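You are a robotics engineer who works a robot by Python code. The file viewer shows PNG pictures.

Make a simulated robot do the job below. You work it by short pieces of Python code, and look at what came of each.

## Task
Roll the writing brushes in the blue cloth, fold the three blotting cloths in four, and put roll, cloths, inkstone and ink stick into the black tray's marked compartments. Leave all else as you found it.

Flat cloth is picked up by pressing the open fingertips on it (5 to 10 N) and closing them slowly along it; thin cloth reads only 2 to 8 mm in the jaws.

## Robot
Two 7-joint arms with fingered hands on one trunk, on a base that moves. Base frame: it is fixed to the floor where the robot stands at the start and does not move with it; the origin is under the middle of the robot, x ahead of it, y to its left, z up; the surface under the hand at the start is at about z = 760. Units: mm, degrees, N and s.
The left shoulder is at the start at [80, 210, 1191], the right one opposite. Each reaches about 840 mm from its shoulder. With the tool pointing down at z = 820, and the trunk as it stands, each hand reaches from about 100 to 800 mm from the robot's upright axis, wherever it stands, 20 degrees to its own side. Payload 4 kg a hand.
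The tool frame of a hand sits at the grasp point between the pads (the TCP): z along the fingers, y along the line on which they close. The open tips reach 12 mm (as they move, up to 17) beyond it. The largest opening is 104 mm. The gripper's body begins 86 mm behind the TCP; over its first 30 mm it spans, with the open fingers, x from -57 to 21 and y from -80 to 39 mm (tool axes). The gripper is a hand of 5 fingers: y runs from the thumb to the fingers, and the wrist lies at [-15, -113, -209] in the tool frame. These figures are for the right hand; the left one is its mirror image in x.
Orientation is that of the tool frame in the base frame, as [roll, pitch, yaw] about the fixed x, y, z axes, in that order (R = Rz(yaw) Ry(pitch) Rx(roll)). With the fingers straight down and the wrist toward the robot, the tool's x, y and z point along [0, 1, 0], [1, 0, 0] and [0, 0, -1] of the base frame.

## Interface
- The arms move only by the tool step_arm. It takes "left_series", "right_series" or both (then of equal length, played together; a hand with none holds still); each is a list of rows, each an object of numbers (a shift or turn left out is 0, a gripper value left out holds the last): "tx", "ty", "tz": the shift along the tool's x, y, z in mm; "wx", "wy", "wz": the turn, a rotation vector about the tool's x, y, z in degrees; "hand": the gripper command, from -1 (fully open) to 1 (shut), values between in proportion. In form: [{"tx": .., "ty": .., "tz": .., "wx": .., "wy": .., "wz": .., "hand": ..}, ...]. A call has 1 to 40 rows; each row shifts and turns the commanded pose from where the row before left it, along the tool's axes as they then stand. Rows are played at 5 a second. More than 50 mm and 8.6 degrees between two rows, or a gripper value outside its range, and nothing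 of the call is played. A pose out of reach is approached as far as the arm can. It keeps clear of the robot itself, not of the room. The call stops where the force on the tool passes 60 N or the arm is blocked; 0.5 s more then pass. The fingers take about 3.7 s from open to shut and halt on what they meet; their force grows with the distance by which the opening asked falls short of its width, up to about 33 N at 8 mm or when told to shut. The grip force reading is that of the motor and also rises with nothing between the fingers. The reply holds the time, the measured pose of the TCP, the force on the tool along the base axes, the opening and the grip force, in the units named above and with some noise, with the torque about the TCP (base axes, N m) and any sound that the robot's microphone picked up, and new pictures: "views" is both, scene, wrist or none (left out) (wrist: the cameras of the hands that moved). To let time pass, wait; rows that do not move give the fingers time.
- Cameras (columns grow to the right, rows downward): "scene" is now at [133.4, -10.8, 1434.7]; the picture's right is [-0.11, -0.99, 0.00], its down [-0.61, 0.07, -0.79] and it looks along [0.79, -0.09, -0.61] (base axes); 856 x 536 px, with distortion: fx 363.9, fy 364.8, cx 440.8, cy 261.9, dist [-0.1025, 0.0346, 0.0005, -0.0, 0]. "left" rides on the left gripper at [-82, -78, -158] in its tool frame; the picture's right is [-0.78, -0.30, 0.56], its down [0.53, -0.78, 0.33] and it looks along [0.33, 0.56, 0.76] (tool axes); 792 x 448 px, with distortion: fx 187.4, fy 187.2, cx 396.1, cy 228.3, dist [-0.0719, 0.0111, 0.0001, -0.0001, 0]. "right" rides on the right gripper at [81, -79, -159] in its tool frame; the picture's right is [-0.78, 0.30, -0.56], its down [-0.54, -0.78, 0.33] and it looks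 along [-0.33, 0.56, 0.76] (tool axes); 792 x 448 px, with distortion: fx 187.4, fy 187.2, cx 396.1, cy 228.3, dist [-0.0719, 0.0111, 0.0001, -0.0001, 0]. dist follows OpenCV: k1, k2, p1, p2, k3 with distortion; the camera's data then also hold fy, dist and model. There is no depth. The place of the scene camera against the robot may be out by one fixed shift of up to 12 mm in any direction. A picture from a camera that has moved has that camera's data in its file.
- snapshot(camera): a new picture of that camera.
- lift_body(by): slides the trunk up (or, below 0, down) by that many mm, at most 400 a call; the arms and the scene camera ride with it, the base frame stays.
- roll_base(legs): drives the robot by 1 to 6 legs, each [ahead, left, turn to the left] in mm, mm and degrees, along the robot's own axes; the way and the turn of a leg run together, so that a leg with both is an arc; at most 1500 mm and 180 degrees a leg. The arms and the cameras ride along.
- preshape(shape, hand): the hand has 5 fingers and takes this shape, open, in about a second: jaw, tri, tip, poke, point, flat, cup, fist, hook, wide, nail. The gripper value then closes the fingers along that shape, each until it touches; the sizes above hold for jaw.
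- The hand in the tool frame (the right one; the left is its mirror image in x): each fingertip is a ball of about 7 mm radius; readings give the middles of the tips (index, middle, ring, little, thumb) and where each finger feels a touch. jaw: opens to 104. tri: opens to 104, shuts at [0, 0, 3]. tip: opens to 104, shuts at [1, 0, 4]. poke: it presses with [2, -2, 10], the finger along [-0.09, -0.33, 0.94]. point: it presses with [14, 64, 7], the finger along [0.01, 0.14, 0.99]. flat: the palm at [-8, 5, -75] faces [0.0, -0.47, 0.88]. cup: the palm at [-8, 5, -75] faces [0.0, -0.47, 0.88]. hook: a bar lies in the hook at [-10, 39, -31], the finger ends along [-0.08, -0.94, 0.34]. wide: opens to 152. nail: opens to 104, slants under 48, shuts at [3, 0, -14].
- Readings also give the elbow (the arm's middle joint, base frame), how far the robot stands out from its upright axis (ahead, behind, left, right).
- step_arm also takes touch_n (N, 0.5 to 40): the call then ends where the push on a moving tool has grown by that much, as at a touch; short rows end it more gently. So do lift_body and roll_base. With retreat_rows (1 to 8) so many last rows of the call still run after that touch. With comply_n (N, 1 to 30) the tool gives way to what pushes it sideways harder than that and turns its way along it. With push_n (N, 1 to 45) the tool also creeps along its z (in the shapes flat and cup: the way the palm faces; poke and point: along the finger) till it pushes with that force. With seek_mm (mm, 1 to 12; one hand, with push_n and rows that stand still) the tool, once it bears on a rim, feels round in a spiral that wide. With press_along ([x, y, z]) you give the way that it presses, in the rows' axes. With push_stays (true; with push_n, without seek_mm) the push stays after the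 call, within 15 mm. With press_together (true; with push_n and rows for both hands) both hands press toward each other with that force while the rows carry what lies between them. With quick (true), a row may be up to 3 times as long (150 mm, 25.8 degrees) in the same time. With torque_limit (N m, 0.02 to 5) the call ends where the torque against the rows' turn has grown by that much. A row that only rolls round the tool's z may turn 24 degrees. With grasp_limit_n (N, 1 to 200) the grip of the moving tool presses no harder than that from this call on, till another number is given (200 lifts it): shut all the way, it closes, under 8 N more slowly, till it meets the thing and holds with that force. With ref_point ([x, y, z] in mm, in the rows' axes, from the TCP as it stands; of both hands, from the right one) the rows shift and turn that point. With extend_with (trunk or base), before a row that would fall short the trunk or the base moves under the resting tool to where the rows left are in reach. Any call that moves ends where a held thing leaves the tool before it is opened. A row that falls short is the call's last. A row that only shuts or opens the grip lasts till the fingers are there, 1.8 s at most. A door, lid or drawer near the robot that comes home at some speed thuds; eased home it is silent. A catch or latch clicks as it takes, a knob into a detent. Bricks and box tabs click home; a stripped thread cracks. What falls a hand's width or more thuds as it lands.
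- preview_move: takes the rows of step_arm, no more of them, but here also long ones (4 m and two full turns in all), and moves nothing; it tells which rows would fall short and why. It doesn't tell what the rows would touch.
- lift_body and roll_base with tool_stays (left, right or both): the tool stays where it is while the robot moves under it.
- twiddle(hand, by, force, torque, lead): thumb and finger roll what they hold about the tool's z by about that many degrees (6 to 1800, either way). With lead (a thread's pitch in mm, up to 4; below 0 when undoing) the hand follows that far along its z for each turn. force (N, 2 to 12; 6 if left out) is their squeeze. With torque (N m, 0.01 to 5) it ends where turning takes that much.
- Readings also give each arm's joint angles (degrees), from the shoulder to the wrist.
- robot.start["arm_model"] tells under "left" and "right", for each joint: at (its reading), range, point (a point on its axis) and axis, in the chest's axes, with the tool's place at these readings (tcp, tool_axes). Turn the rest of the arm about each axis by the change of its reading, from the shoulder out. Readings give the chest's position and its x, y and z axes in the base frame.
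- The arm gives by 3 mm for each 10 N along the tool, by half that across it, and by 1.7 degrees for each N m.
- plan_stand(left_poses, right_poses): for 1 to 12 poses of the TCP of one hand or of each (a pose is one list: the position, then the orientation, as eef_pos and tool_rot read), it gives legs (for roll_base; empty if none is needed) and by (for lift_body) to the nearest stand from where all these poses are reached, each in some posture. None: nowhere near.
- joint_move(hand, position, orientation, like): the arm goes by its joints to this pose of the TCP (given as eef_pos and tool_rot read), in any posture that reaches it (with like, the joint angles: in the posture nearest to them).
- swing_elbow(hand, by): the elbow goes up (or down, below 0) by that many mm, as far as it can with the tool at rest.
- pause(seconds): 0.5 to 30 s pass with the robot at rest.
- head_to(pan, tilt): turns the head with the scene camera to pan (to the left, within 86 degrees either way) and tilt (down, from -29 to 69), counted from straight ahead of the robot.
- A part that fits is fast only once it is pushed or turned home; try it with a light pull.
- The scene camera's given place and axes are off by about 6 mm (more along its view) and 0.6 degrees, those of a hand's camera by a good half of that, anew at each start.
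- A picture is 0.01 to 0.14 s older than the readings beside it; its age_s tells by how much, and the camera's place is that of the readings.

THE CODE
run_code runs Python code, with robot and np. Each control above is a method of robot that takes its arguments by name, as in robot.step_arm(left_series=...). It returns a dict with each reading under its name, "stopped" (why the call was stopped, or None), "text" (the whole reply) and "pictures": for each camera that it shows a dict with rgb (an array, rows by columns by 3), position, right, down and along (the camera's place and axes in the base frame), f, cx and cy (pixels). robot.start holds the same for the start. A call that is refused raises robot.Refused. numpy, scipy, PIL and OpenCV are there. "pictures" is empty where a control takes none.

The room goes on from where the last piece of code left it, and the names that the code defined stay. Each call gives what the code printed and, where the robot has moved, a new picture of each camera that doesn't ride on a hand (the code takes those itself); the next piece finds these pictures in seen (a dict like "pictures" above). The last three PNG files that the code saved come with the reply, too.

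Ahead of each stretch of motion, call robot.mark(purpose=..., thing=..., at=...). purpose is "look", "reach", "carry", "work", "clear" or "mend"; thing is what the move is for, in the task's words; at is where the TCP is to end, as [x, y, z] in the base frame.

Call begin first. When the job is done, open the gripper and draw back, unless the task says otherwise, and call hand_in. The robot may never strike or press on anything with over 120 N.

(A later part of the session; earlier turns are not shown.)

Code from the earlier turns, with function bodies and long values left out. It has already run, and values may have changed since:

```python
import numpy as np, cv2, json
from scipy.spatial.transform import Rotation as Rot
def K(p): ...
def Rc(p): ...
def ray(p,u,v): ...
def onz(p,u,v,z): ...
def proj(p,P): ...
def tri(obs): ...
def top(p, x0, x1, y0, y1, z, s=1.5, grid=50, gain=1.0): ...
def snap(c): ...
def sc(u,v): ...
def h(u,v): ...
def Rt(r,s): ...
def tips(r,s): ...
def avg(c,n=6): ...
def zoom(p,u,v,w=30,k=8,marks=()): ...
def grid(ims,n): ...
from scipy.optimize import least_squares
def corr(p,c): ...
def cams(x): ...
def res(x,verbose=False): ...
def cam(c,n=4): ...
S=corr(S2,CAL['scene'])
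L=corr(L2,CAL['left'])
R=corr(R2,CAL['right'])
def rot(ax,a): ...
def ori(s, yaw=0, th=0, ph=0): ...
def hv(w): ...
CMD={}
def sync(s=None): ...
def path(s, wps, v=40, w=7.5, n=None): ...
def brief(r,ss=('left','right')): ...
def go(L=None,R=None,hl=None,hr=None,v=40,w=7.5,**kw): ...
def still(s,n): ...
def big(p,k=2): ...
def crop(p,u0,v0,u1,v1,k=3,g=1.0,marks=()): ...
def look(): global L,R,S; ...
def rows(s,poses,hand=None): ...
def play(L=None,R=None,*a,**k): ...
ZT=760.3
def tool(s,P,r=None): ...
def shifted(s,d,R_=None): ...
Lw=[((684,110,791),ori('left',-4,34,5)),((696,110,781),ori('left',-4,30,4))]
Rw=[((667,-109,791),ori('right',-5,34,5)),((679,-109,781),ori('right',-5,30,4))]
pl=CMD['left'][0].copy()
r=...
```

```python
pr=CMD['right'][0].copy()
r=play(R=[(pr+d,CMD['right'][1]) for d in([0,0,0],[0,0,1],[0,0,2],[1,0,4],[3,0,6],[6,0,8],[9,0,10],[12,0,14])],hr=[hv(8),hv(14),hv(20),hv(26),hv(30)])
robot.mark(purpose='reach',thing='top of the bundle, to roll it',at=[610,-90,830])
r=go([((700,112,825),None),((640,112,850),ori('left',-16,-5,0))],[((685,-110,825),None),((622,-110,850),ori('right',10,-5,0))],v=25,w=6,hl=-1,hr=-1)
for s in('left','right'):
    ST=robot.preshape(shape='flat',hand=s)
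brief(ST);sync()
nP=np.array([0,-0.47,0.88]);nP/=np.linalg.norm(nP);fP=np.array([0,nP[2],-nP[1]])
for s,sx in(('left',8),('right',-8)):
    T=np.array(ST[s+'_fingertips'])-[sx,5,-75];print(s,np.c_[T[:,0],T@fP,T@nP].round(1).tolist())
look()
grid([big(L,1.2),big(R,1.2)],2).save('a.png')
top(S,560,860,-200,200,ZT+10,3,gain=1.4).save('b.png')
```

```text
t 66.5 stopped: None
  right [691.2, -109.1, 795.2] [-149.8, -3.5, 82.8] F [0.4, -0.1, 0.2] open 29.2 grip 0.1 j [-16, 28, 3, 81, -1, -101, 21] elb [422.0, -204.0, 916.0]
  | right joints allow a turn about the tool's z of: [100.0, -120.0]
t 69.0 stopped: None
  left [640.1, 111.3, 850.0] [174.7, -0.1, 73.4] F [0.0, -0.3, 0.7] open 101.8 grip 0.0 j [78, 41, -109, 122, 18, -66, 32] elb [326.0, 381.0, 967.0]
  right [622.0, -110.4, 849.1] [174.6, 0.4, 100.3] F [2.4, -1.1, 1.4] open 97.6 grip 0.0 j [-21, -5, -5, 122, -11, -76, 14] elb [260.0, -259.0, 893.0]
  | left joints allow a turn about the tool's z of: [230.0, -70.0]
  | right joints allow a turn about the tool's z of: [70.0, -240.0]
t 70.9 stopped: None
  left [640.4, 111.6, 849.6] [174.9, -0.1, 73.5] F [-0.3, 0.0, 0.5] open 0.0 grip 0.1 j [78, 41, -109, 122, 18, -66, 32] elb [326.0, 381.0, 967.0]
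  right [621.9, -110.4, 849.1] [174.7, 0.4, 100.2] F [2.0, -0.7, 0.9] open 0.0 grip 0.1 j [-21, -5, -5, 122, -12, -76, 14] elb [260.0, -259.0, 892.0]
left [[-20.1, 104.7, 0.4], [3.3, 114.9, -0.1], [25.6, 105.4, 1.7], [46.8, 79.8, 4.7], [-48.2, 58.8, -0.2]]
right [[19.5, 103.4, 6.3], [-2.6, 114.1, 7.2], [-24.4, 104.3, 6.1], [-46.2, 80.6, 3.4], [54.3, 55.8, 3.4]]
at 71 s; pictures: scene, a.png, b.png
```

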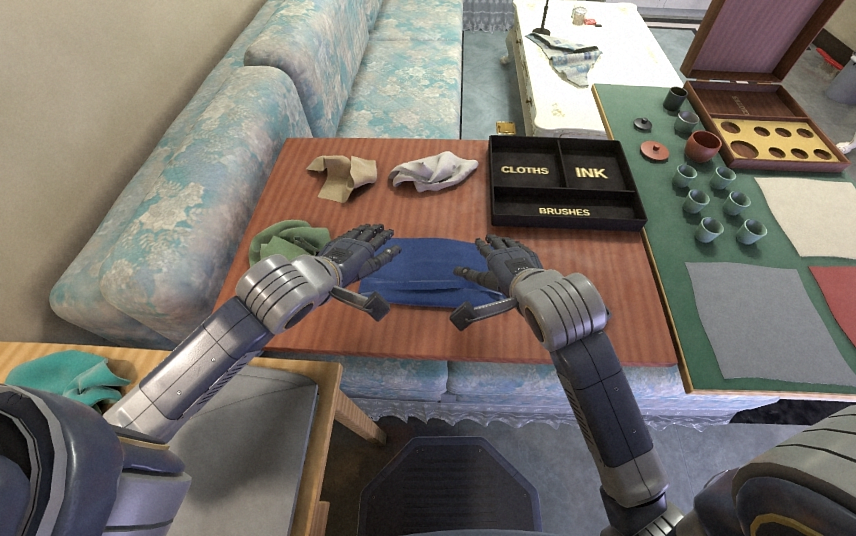

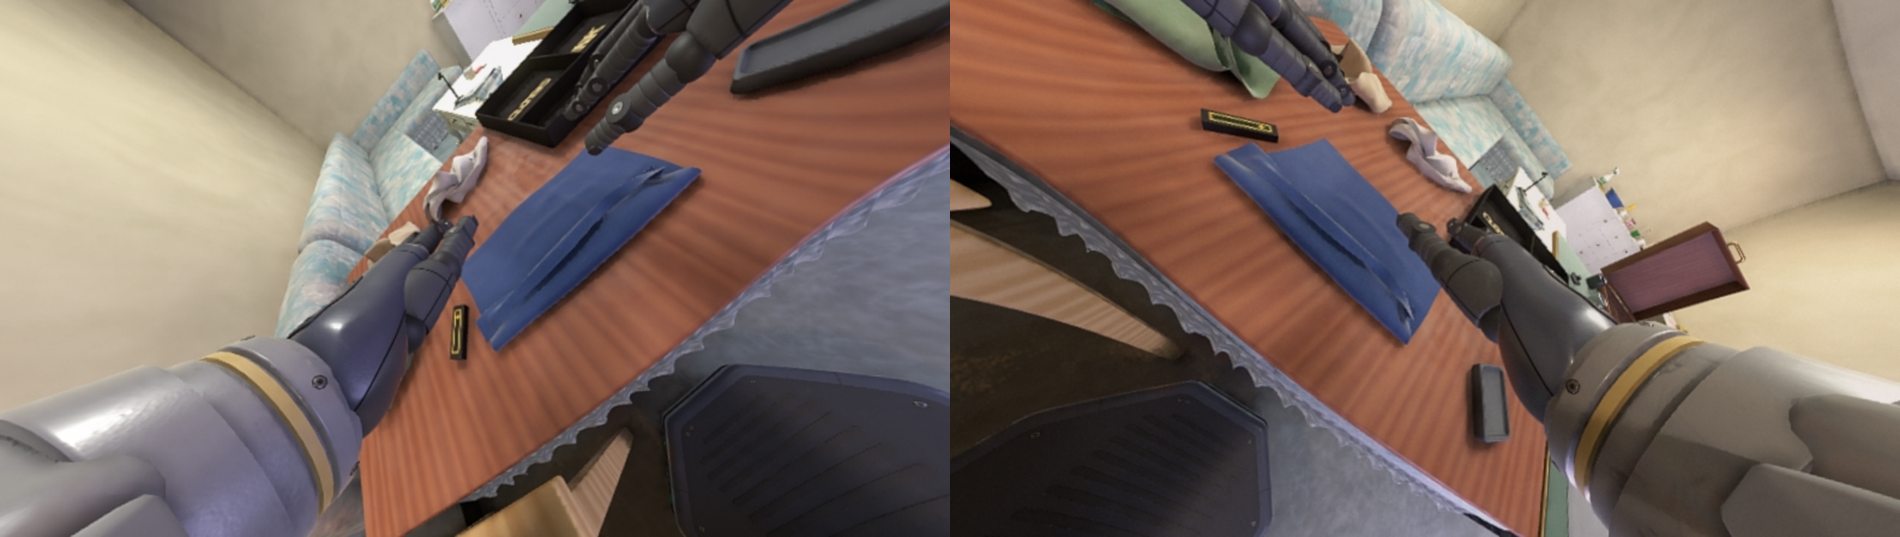

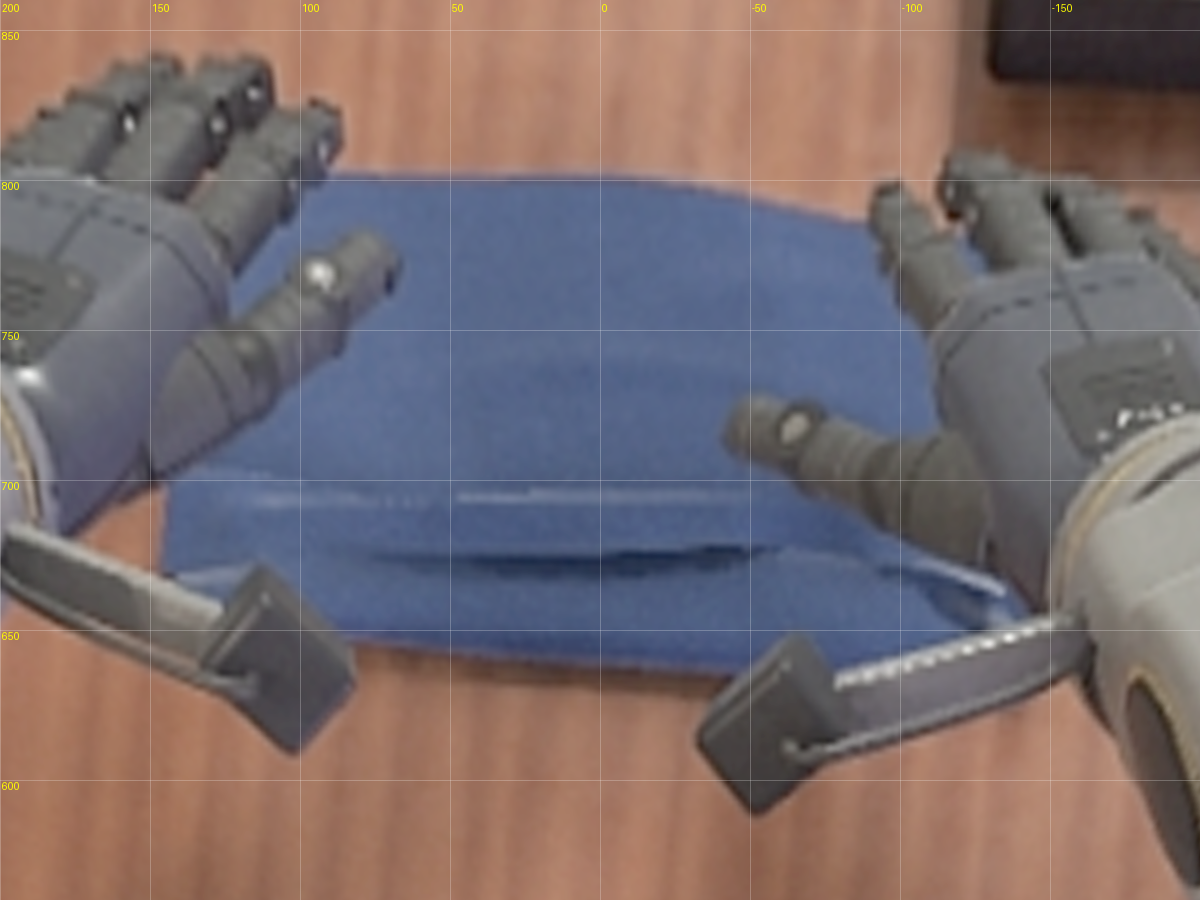

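```python
grid([top(L,600,760,-170,170,ZT+12,4.5,gain=1.6,grid=20),top(R,600,760,-170,170,ZT+12,4.5,gain=1.6,grid=20)],1).save('a.png')
```

```text
at 71 s; pictures: a.png
```

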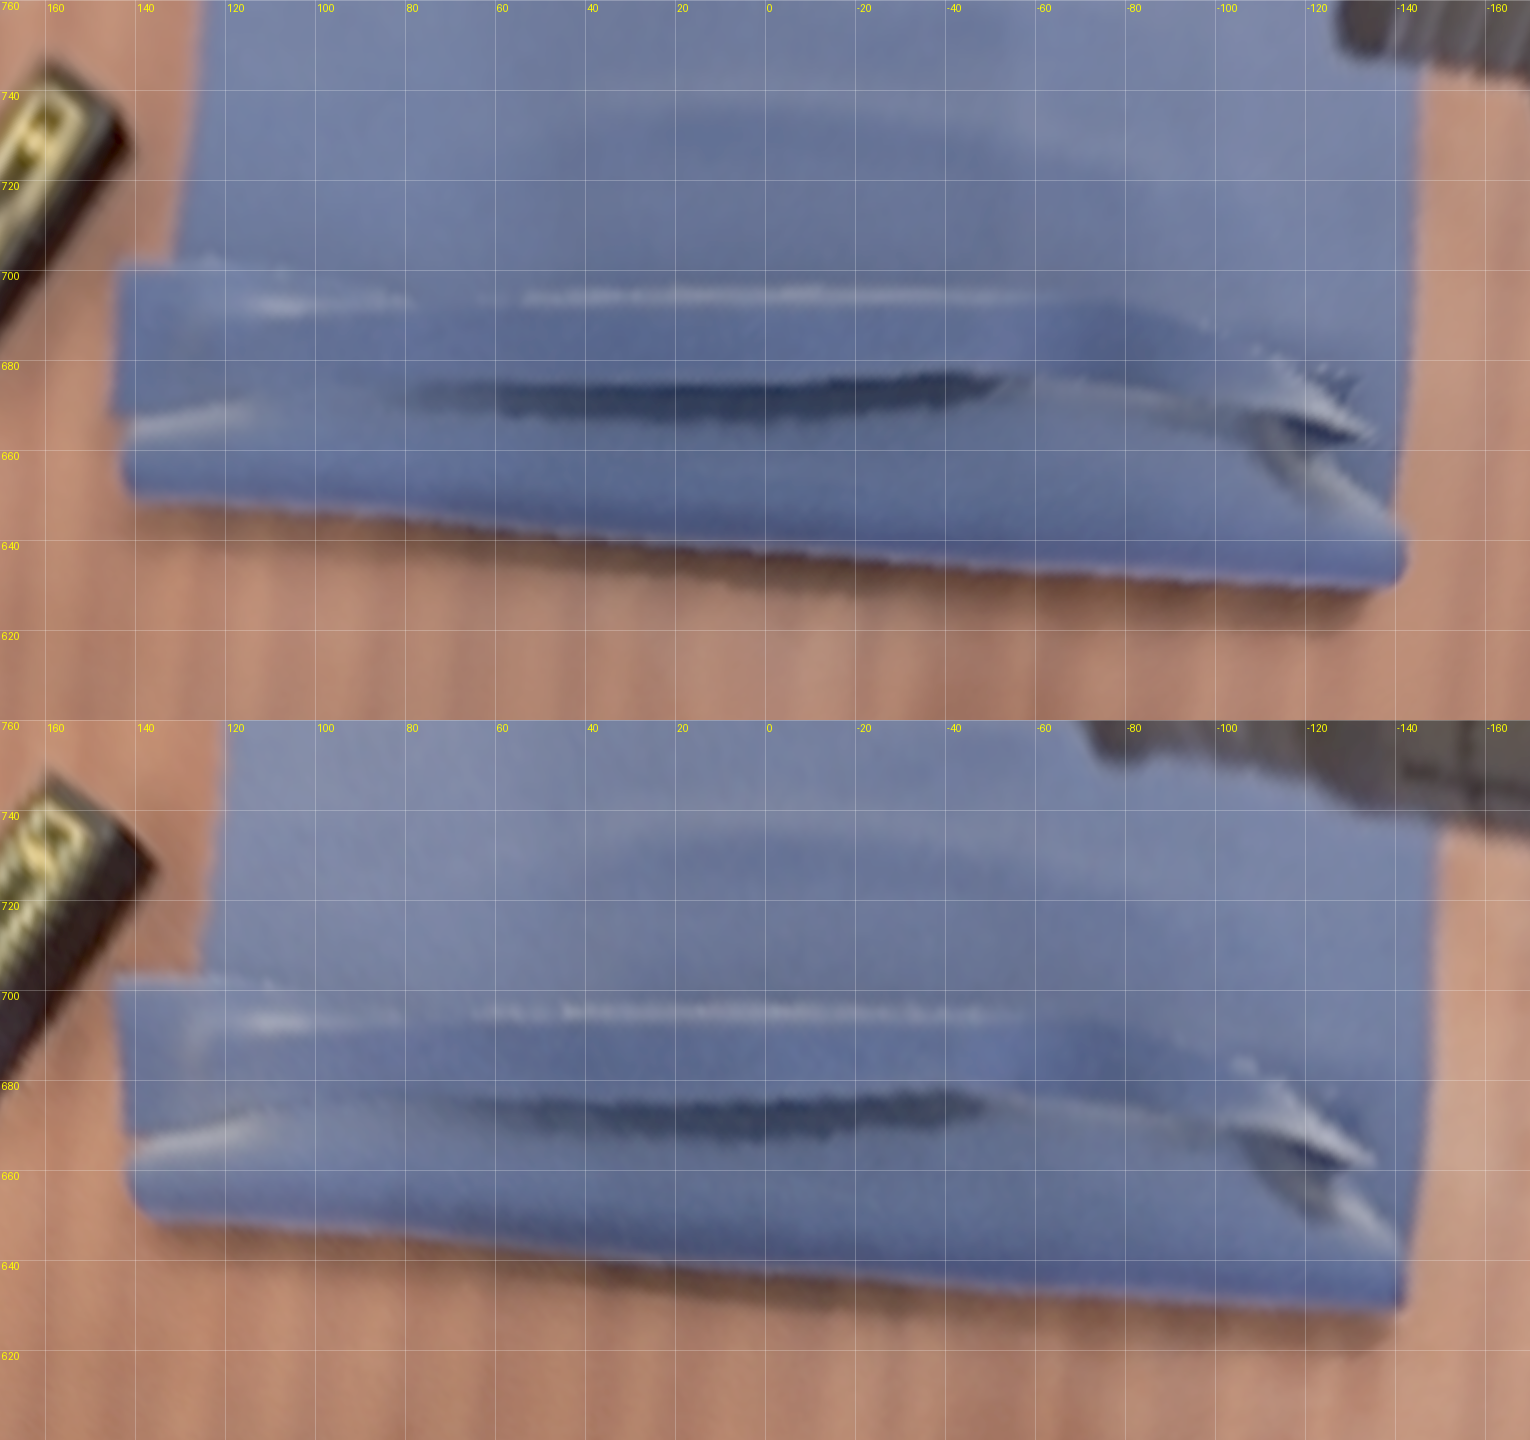

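```python
def palmpose(s,P,yaw,tilt,f=0,x=0,n=0,ph=0):
    R_=ori(s,yaw,-28.1+tilt,ph);q=np.array([8 if s=='left' else -8,5,-75.])+f*fP+n*nP+[x,0,0]
    return (np.array(P,float)-R_@q,R_)
Ls=palmpose('left',(668,68,786),-24,5,105,0,7);Rs=palmpose('right',(659,-62,786),16,5,105,0,7)
up=lambda p,d:(p[0]+[0,0,d],p[1])
Lw=[up(Ls,18),Ls];Rw=[up(Rs,18),Rs]
r=go(Lw,Rw,v=16,w=4,prev=True)
if r['text'].startswith('every'):
    r=go(Lw,Rw,v=16,w=4);sync()
    print(tips(r,'left').round().tolist(),tips(r,'right').round().tolist())
    r=play(still('left',7),still('right',7),push_n=5)
    print(tips(r,'left').round().tolist(),tips(r,'right').round().tolist())
    look()
    grid([crop(L,260,60,700,360,2.1,1.5),crop(R,100,60,540,360,2.1,1.5)],2).save('a.png')
    crop(S,330,220,550,360,5,1.4).save('b.png')
```

```text
left hand would fall short: row 8, 9, 10, 11 (row 8: joint 3 at its end (1 is at the shoulder); short by 10.0 mm and 2.0 degrees; another posture of the arm reaches the last pose; with extend_with the robot looks for a place from which the rows are in reach)
left fingertips at the last pose, as now bent (base frame): [[660.0, 50.0, 792.0], [678.0, 67.0, 791.0], [678.0, 91.0, 791.0], [663.0, 120.0, 790.0], [606.0, 43.0, 796.0]]
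right fingertips at the last pose, as now bent (base frame): [[652.0, -43.0, 787.0], [668.0, -61.0, 785.0], [665.0, -84.0, 787.0], [649.0, -112.0, 791.0], [598.0, -22.0, 794.0]]
at 71 s; pictures: scene
```

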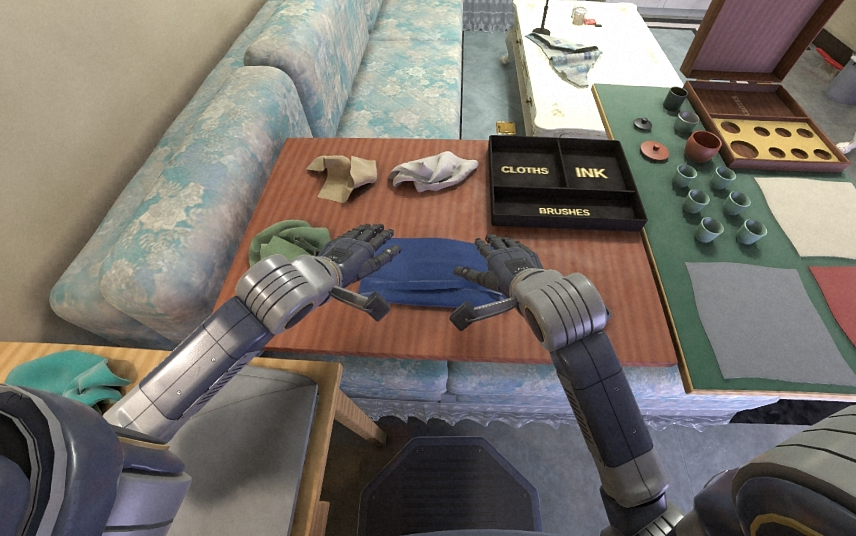

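```python
AM=robot.start['arm_model']
def fk(s,q,r=None):
    r=r or ST;m=AM[s];R_=np.eye(3);t=np.zeros(3);pts_=[]
    for i in range(7):
        a=np.array(m['axis'][i]);a/=np.linalg.norm(a);p=np.array(m['point'][i]);pts_.append(R_@p+t)
        Ri=Rot.from_rotvec(a*np.radians(q[i]-m['at'][i])).as_matrix()
        t=R_@(p-Ri@p)+t;R_=R_@Ri
    C=np.array(r['chest axes']).T;c=np.array(r['chest position'])
    return c+C@(R_@np.array(m['tcp'])+t),C@R_@np.array(m['tool_axes']).T,[c+C@p for p in pts_]
def ik(s,pose,q0,wq=0.02,r=None):
    lo,hi=np.array(AM[s]['range']).T
    def f(q):
        p,R_,_=fk(s,q,r);return np.r_[p-pose[0],np.degrees(Rot.from_matrix(R_@pose[1].T).as_rotvec())*3,wq*(q-q0)]
    o=least_squares(f,np.clip(q0,lo+3,hi-3),bounds=(lo+2,hi-2));return o.x,np.linalg.norm(o.fun[:6])
def postures(s,pose,r=None):
    out=[]
    for j1 in(-60,-30,0,20,40,60,80,100):
        sg=1 if s=='left' else -1
        q0=np.array([j1,20,-j1,100,0,-70,20*sg],float);q,e=ik(s,pose,q0,r=r)
        print(j1,q.round().astype(int).tolist(),round(e,1),fk(s,q,r)[2][3].round().astype(int).tolist())
print(fk('left',ST['left_joint angles'])[0],ST['left_eef_pos'])
print('now');postures('left',CMD['left']);print('start');postures('left',Ls)
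```

```text
[638.29114731 110.47356177 851.004844  ] [640.4, 111.6, 849.6]
now
-60 [-64, -7, 56, 121, 10, -75, -5] 0.0 [266, 216, 893]
-30 [-33, -4, 28, 121, 9, -76, -9] 0.0 [263, 194, 892]
0 [-3, -4, -1, 121, 8, -76, -11] 0.0 [262, 182, 892]
20 [17, -4, -20, 121, 8, -76, -13] 0.0 [262, 174, 892]
40 [36, -5, -38, 121, 7, -77, -14] 0.0 [261, 165, 892]
60 [53, -7, -54, 121, 6, -77, -17] 0.0 [261, 151, 893]
80 [86, 26, -106, 121, 16, -71, 15] 0.0 [292, 316, 922]
100 [90, 21, -107, 121, 14, -72, 10] 0.0 [283, 290, 911]
start
-60 [-51, -36, 22, 105, -5, -12, 20] 0.0 [175, 323, 958]
-30 [-48, -36, 21, 105, 2, -12, 12] 0.0 [170, 316, 957]
0 [-45, -35, 20, 105, 9, -12, 4] 0.0 [166, 308, 955]
20 [-43, -35, 19, 105, 14, -12, -3] 0.1 [162, 301, 953]
40 [16, -31, -7, 105, 55, -34, -73] 0.1 [138, 134, 942]
60 [37, -33, -16, 105, 55, -43, -83] 0.1 [156, 75, 948]
80 [93, 47, -145, 105, -30, -22, 70] 17.8 [277, 409, 997]
100 [93, 47, -145, 105, -30, -22, 70] 17.8 [277, 409, 996]
at 71 s; pictures: none, as the robot has not moved
```

```python
q0=np.array(ST['left_joint angles'])
for yaw in(-24,-34,-44):
  for tilt in(5,10,15):
    ps=palmpose('left',(666,72,786),yaw,tilt,103,0,7);q,e=ik('left',ps,q0)
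    print(yaw,tilt,q.round().astype(int).tolist(),round(e,1),fk('left',q)[2][3].round().astype(int).tolist(),fk('left',q)[2][5].round().astype(int).tolist())
```

```text
-24 5 [95, 47, -145, 105, -29, -21, 68] 17.8 [271, 408, 996] [453, 192, 893]
-24 10 [92, 49, -145, 109, -23, -28, 65] 9.4 [283, 415, 1004] [450, 184, 909]
-24 15 [94, 48, -145, 112, -15, -32, 56] 0.1 [273, 411, 1000] [447, 177, 923]
-34 5 [105, 46, -145, 102, 5, -5, 24] 0.0 [232, 396, 993] [451, 225, 879]
-34 10 [100, 49, -142, 106, 7, -13, 26] 0.0 [249, 410, 1003] [459, 220, 902]
-34 15 [95, 51, -139, 109, 11, -21, 27] 0.0 [269, 421, 1013] [468, 214, 923]
-44 5 [105, 45, -135, 97, 99, -18, -75] 0.2 [231, 389, 986] [481, 260, 879]
-44 10 [85, 60, -139, 101, 15, -2, 28] 0.0 [314, 447, 1053] [488, 254, 902]
-44 15 [81, 64, -137, 104, 21, -9, 27] 0.0 [334, 453, 1069] [496, 246, 923]
at 71 s; pictures: none, as the robot has not moved
```

```python
for back in(70,100,130):
  rr=dict(ST);rr['chest position']=list(np.array(ST['chest position'])-[back,0,0])
  for s,yaw,P in(('left',-24,(666,68,786)),('right',16,(657,-62,786))):
    q=np.array(ST[s+'_joint angles'])
    for d in(0,80,160):
        ps=palmpose(s,np.array(P)+[d,-d*.07,0],yaw,7,103,0,7);q,e=ik(s,ps,q,r=rr)
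        print(back,s,d,q.round().astype(int).tolist(),round(e,1),fk(s,q,rr)[2][3].round().astype(int).tolist())
```

```text
70 left 0 [98, 34, -134, 99, -3, -19, 31] 0.0 [192, 353, 947]
70 left 80 [70, 35, -110, 86, 5, -20, 34] 0.0 [277, 354, 949]
70 left 160 [46, 43, -97, 70, 12, -16, 39] 0.0 [362, 344, 974]
70 right 0 [-19, -15, -8, 98, -23, -27, 24] 0.0 [141, -275, 905]
70 right 80 [-17, -1, -4, 87, -8, -28, 9] 0.0 [207, -250, 890]
70 right 160 [-11, 13, -4, 72, 2, -27, -1] 0.0 [279, -233, 893]
100 left 0 [89, 33, -124, 94, 3, -20, 28] 0.0 [190, 351, 943]
100 left 80 [61, 37, -103, 81, 9, -19, 32] 0.0 [276, 350, 953]
100 left 160 [39, 47, -94, 62, 18, -13, 37] 0.0 [360, 334, 986]
100 right 0 [-20, -10, -5, 94, -17, -28, 19] 0.0 [136, -267, 897]
100 right 80 [-15, 4, -3, 82, -4, -28, 5] 0.0 [204, -241, 889]
100 right 160 [-11, 19, -4, 65, 4, -26, -3] 0.0 [278, -228, 899]
130 left 0 [79, 33, -115, 90, 8, -20, 26] 0.0 [188, 349, 942]
130 left 80 [52, 40, -98, 74, 14, -17, 31] 0.0 [274, 345, 961]
130 left 160 [33, 51, -94, 54, 25, -9, 37] 0.0 [359, 322, 1003]
130 right 0 [-20, -5, -3, 90, -12, -28, 14] 0.0 [131, -256, 892]
130 right 80 [-14, 10, -3, 76, -1, -28, 2] 0.0 [201, -234, 890]
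130 right 160 [-10, 25, -5, 58, 6, -24, -5] 0.0 [278, -225, 909]
at 71 s; pictures: none, as the robot has not moved
```

```python
ST=robot.roll_base(legs=[[-80,0,0]]);sync();print(ST['robot x, y, heading'],ST['stopped'])
Ls=palmpose('left',(668,68,787),-24,7,103,0,7);Rs=palmpose('right',(659,-62,787),16,7,103,0,7)
Lw=[up(Ls,15),Ls];Rw=[up(Rs,15),Rs]
r=go(Lw,Rw,v=14,w=4,prev=True)
if r['text'].startswith('every'):
    r=go(Lw,Rw,v=14,w=4);sync()
    print(tips(r,'left').round().tolist(),tips(r,'right').round().tolist())
    look()
    grid([crop(L,260,60,700,360,2.1,1.5),crop(R,100,60,540,360,2.1,1.5)],2).save('a.png')
    top(S,560,860,-200,200,ZT+10,2.5,gain=1.4).save('b.png')
```

```text
[145.1, -28.6, -0.0] None
every row is in reach
left fingertips at the last pose, as now bent (base frame): [[662.0, 49.0, 793.0], [680.0, 66.0, 791.0], [681.0, 89.0, 792.0], [665.0, 119.0, 792.0], [608.0, 42.0, 798.0]]
right fingertips at the last pose, as now bent (base frame): [[653.0, -43.0, 788.0], [672.0, -60.0, 791.0], [668.0, -85.0, 792.0], [649.0, -112.0, 792.0], [603.0, -28.0, 799.0]]
t 75.5 stopped: None
  left [592.0, 92.8, 734.4] [159.0, 0.1, 66.2] F [0.8, 1.1, -0.1] open 0.0 grip 0.0 j [94, 34, -131, 98, -2, -20, 32] elb [195.0, 355.0, 947.0]
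  right [580.9, -76.5, 735.1] [159.0, -0.1, 105.8] F [-0.2, 0.1, 1.1] open 0.0 grip 0.1 j [-20, -13, -6, 97, -21, -28, 23] elb [140.0, -273.0, 902.0]
  | left joints allow a turn about the tool's z of: [300.0, -140.0]
  | right joints allow a turn about the tool's z of: [150.0, 0.0]
[[662.0, 49.0, 793.0], [681.0, 66.0, 792.0], [681.0, 90.0, 791.0], [666.0, 120.0, 792.0], [609.0, 42.0, 799.0]] [[655.0, -43.0, 788.0], [672.0, -62.0, 791.0], [668.0, -86.0, 792.0], [651.0, -113.0, 794.0], [604.0, -28.0, 799.0]]
at 76 s; pictures: scene, a.png, b.png
```

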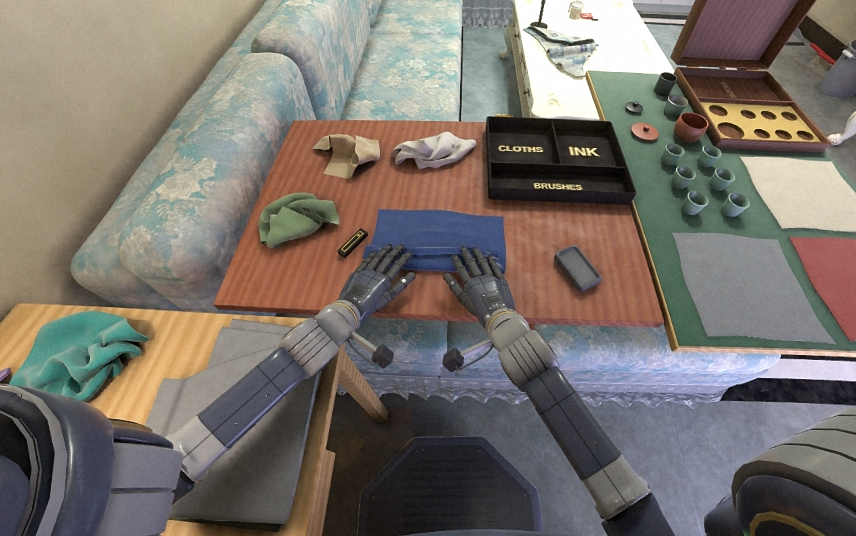

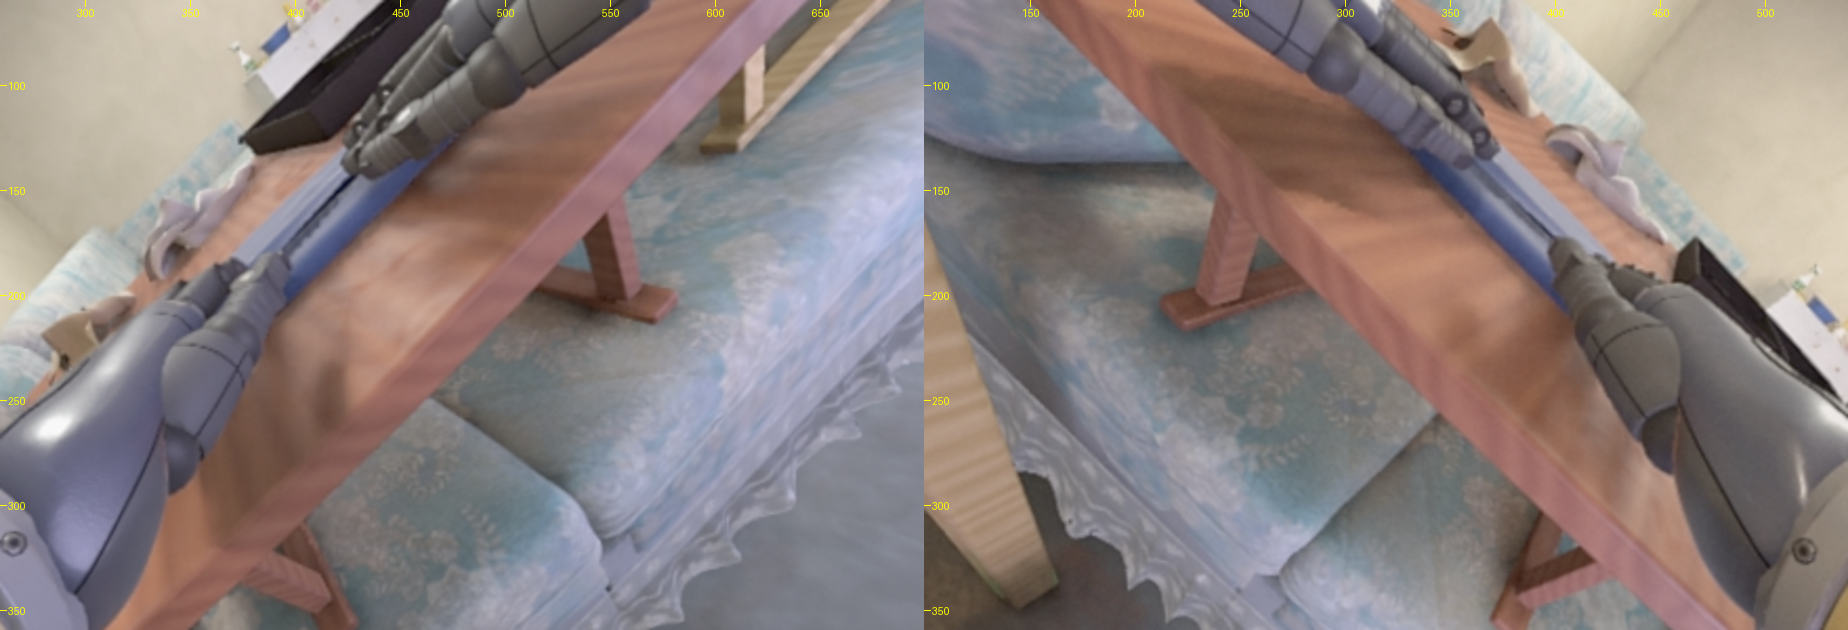

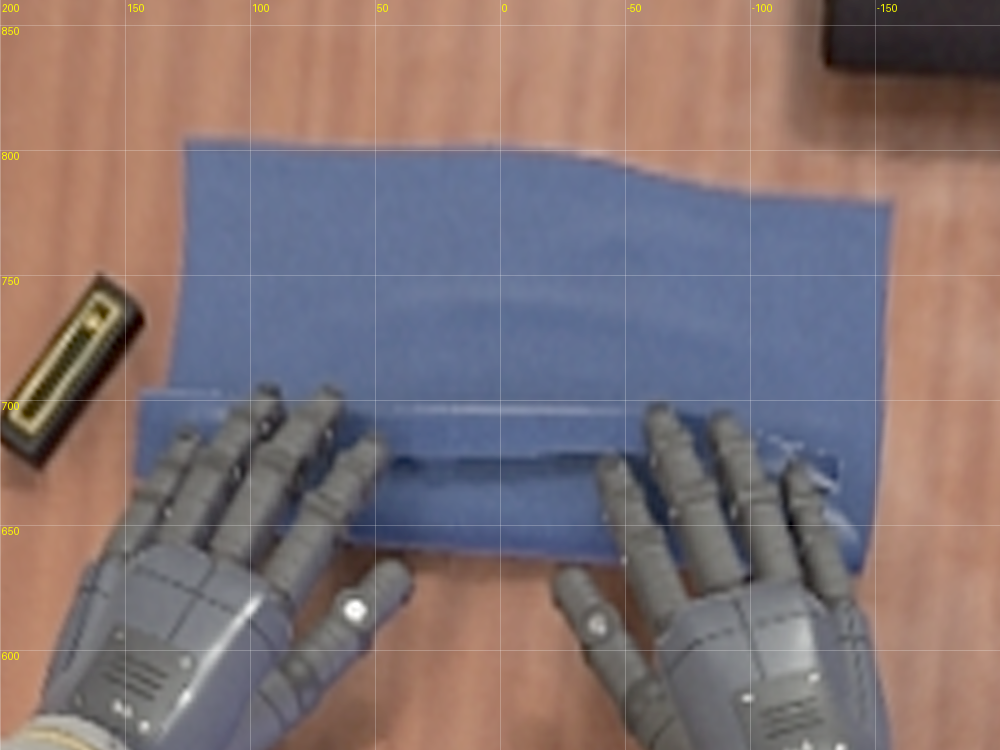

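```python
robot.mark(purpose='work',thing='roll the brushes in the blue cloth',at=[640,-80,728])
r=play([shifted('left',(0,0,-2.5))]+[shifted('left',(0,0,-5))]*5,[shifted('right',(0,0,-2))]+[shifted('right',(0,0,-3))]*5,push_n=5)
print(tips(r,'left').round().tolist(),tips(r,'right').round().tolist())
dv=np.array([np.cos(np.radians(4)),-np.sin(np.radians(4)),0])
ds=np.arange(1,12)*5.
r=play([shifted('left',dv*d) for d in ds],[shifted('right',dv*d) for d in ds],push_n=5)
print(tips(r,'left').round().tolist(),tips(r,'right').round().tolist())
look()
grid([crop(L,260,60,600,300,2.5,1.5),crop(R,200,60,540,300,2.5,1.5)],2).save('a.png')
top(S,600,860,-200,200,ZT+10,3,gain=1.4).save('b.png')
```

```text
t 77.2 stopped: None
  left [591.3, 93.3, 721.5] [158.6, 0.0, 66.1] F [0.5, 0.5, 2.9] open 0.0 grip 0.0 j [96, 32, -132, 95, -4, -18, 32] elb [191.0, 349.0, 943.0]
  right [579.5, -76.5, 722.4] [158.8, -0.1, 105.8] F [0.4, 0.1, 1.2] open 0.0 grip 0.0 j [-19, -14, -7, 95, -23, -25, 25] elb [139.0, -272.0, 903.0]
  | left_mean force: [1.05, 0.39, 1.94]
  | right_mean force: [-0.03, 0.42, 0.48]
  | left joints allow a turn about the tool's z of: [300.0, -10.0]
  | right joints allow a turn about the tool's z of: [150.0, 0.0]
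[[661.0, 49.0, 781.0], [681.0, 66.0, 781.0], [679.0, 89.0, 780.0], [665.0, 121.0, 779.0], [608.0, 42.0, 787.0]] [[654.0, -43.0, 779.0], [672.0, -60.0, 780.0], [667.0, -86.0, 779.0], [650.0, -114.0, 784.0], [602.0, -29.0, 786.0]]
t 80.0 stopped: None
  left [645.8, 89.3, 717.6] [158.7, 0.2, 66.0] F [1.4, 0.3, 2.9] open 0.0 grip 0.0 j [76, 32, -115, 86, 3, -17, 31] elb [245.0, 346.0, 940.0]
  right [633.5, -80.5, 716.2] [158.4, -0.2, 105.8] F [0.9, 0.3, 5.3] open 0.0 grip 0.0 j [-20, -4, -2, 86, -12, -24, 14] elb [182.0, -256.0, 892.0]
  | left joints allow a turn about the tool's z of: [300.0, -110.0]
  | right joints allow a turn about the tool's z of: [0.0, 0.0]
[[715.0, 45.0, 777.0], [734.0, 62.0, 774.0], [734.0, 85.0, 775.0], [721.0, 115.0, 779.0], [662.0, 38.0, 783.0]] [[707.0, -48.0, 775.0], [725.0, -66.0, 773.0], [721.0, -90.0, 774.0], [704.0, -118.0, 778.0], [656.0, -33.0, 780.0]]
at 80 s; pictures: scene, a.png, b.png
```

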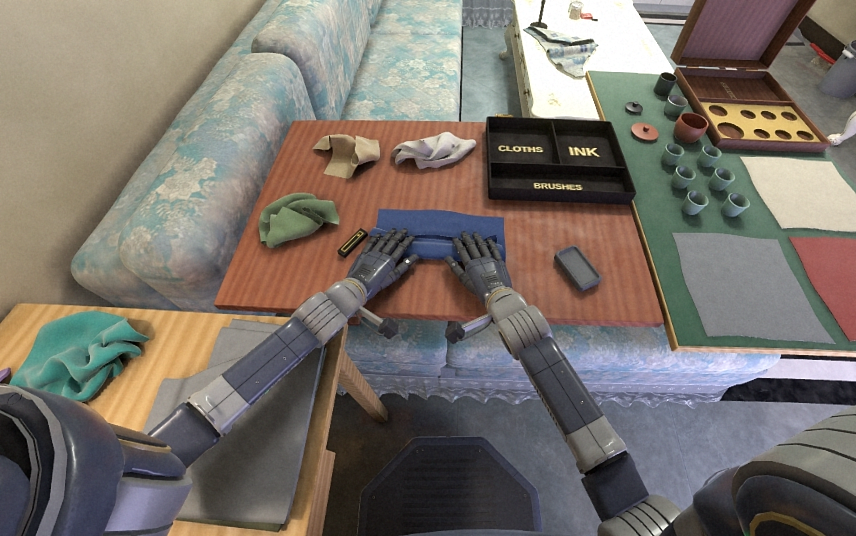

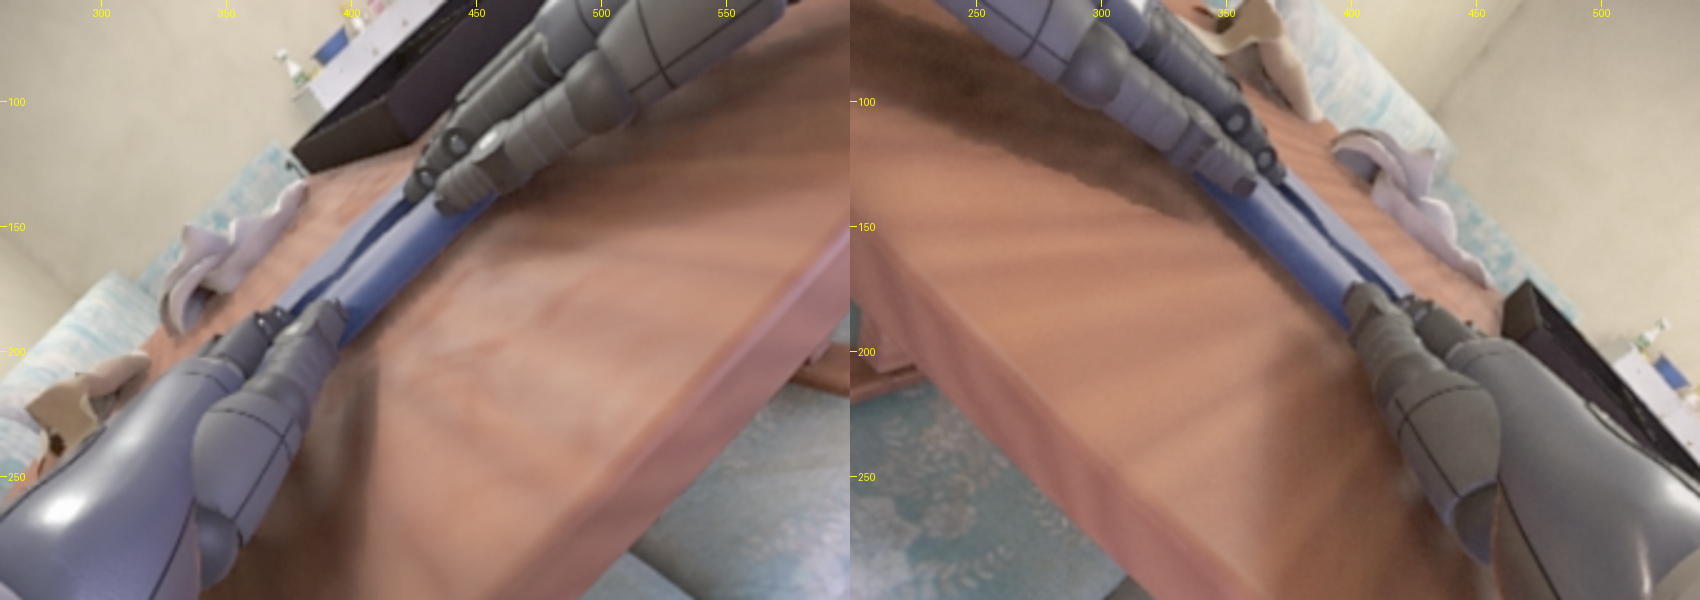

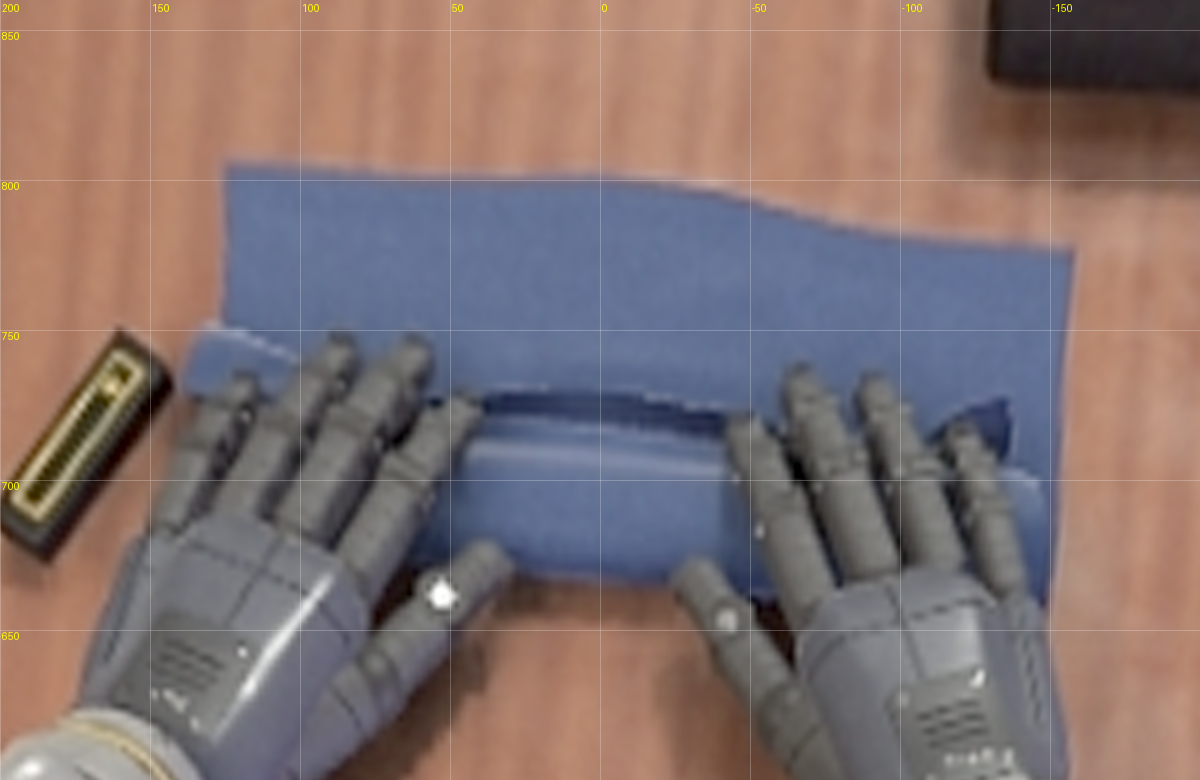

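```python
robot.mark(purpose='mend',thing='roll the bundle back to shorten the flap',at=[566,-76,721])
ds=np.linspace(5,66,12)
r=play([shifted('left',-dv*d+[0,0,d*0.05]) for d in ds],[shifted('right',-dv*d+[0,0,d*0.06]) for d in ds],push_n=4)
print(tips(r,'left').round().tolist(),tips(r,'right').round().tolist())
look()
top(S,580,860,-200,200,ZT+10,3,gain=1.4).save('b.png')
```

```text
t 83.1 stopped: None
  left [580.6, 94.1, 723.2] [158.5, 0.1, 66.2] F [2.2, 0.3, 4.1] open 96.0 grip 0.1 j [100, 33, -135, 97, -5, -17, 33] elb [179.0, 349.0, 945.0]
  right [568.3, -75.5, 721.9] [158.8, -0.1, 105.8] F [0.6, -0.5, 3.5] open 0.0 grip 0.1 j [-18, -16, -9, 96, -25, -24, 27] elb [130.0, -274.0, 906.0]
  | left joints allow a turn about the tool's z of: [300.0, -10.0]
  | right joints allow a turn about the tool's z of: [150.0, 0.0]
[[649.0, 52.0, 780.0], [669.0, 68.0, 780.0], [669.0, 90.0, 781.0], [656.0, 120.0, 785.0], [597.0, 43.0, 788.0]] [[643.0, -42.0, 778.0], [660.0, -62.0, 778.0], [656.0, -85.0, 779.0], [639.0, -113.0, 783.0], [591.0, -28.0, 785.0]]
at 84 s; pictures: scene, b.png
```

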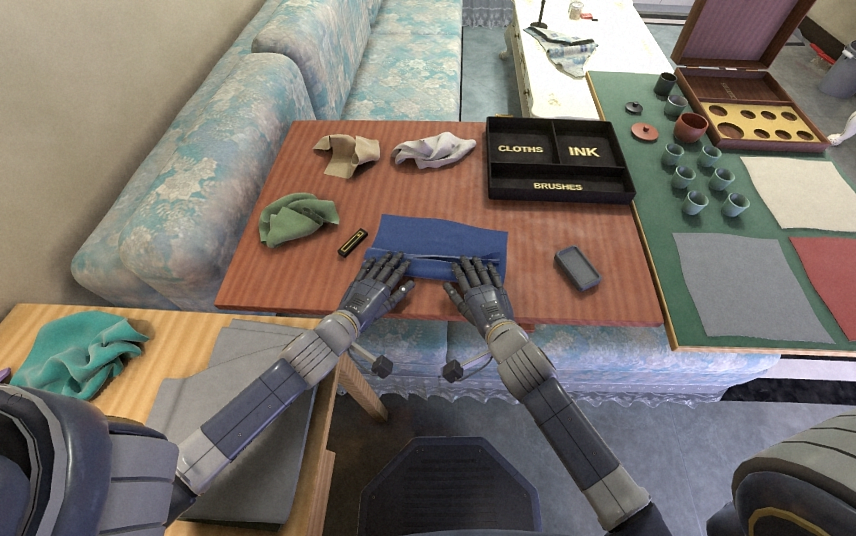

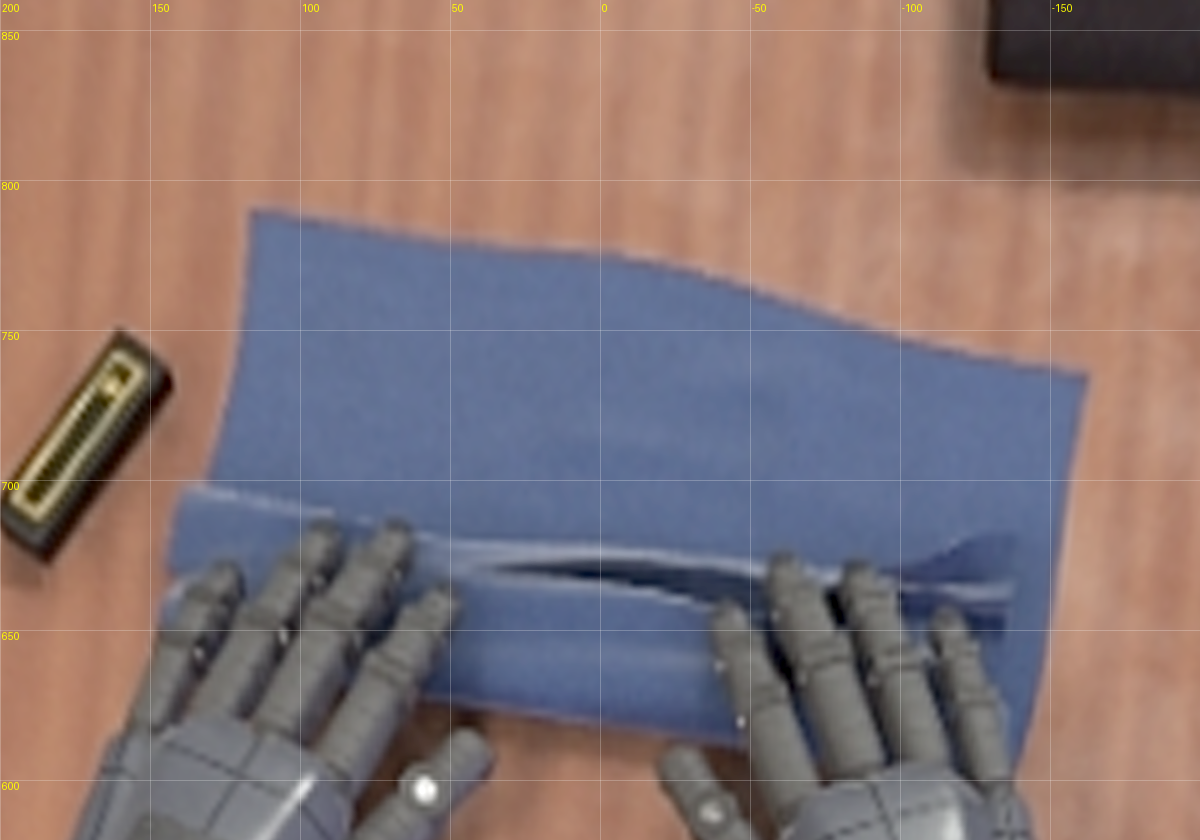

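```python
robot.mark(purpose='reach',thing='far edge of the blue cloth',at=[720,-124,773])
pl=CMD['left'][0].copy();pr=CMD['right'][0].copy()
Rl=ori('left',-9,-0.8,2);Rr=ori('right',-10,-0.8,2)
r=go([(pl+[3,0,30],None),((715,92,835),Rl)],[(pr+[3,0,30],None),((675,-122,835),Rr)],v=25,w=6)
for s in('left','right'): ST=robot.preshape(shape='jaw',hand=s)
sync();look()
grid([top(S,560,860,-200,200,ZT+1,2.2,gain=1.4),top(L,560,860,-200,200,ZT+1,2.2,gain=1.4)],2).save('b.png')
```

```text
t 87.0 stopped: None
  left [714.9, 91.1, 831.6] [179.7, 1.8, 80.9] F [-0.1, 0.0, 0.0] open 0.0 grip 0.0 j [38, 50, -78, 86, 29, -64, 36] elb [388.0, 335.0, 993.0]
  right [675.2, -121.1, 833.8] [179.3, -2.0, 80.2] F [0.4, 0.7, 0.8] open 96.0 grip 0.1 j [-14, 20, -6, 94, -15, -80, 30] elb [307.0, -221.0, 902.0]
  | left joints allow a turn about the tool's z of: [120.0, -140.0]
  | right joints allow a turn about the tool's z of: [150.0, -200.0]
at 89 s; pictures: scene, b.png
```

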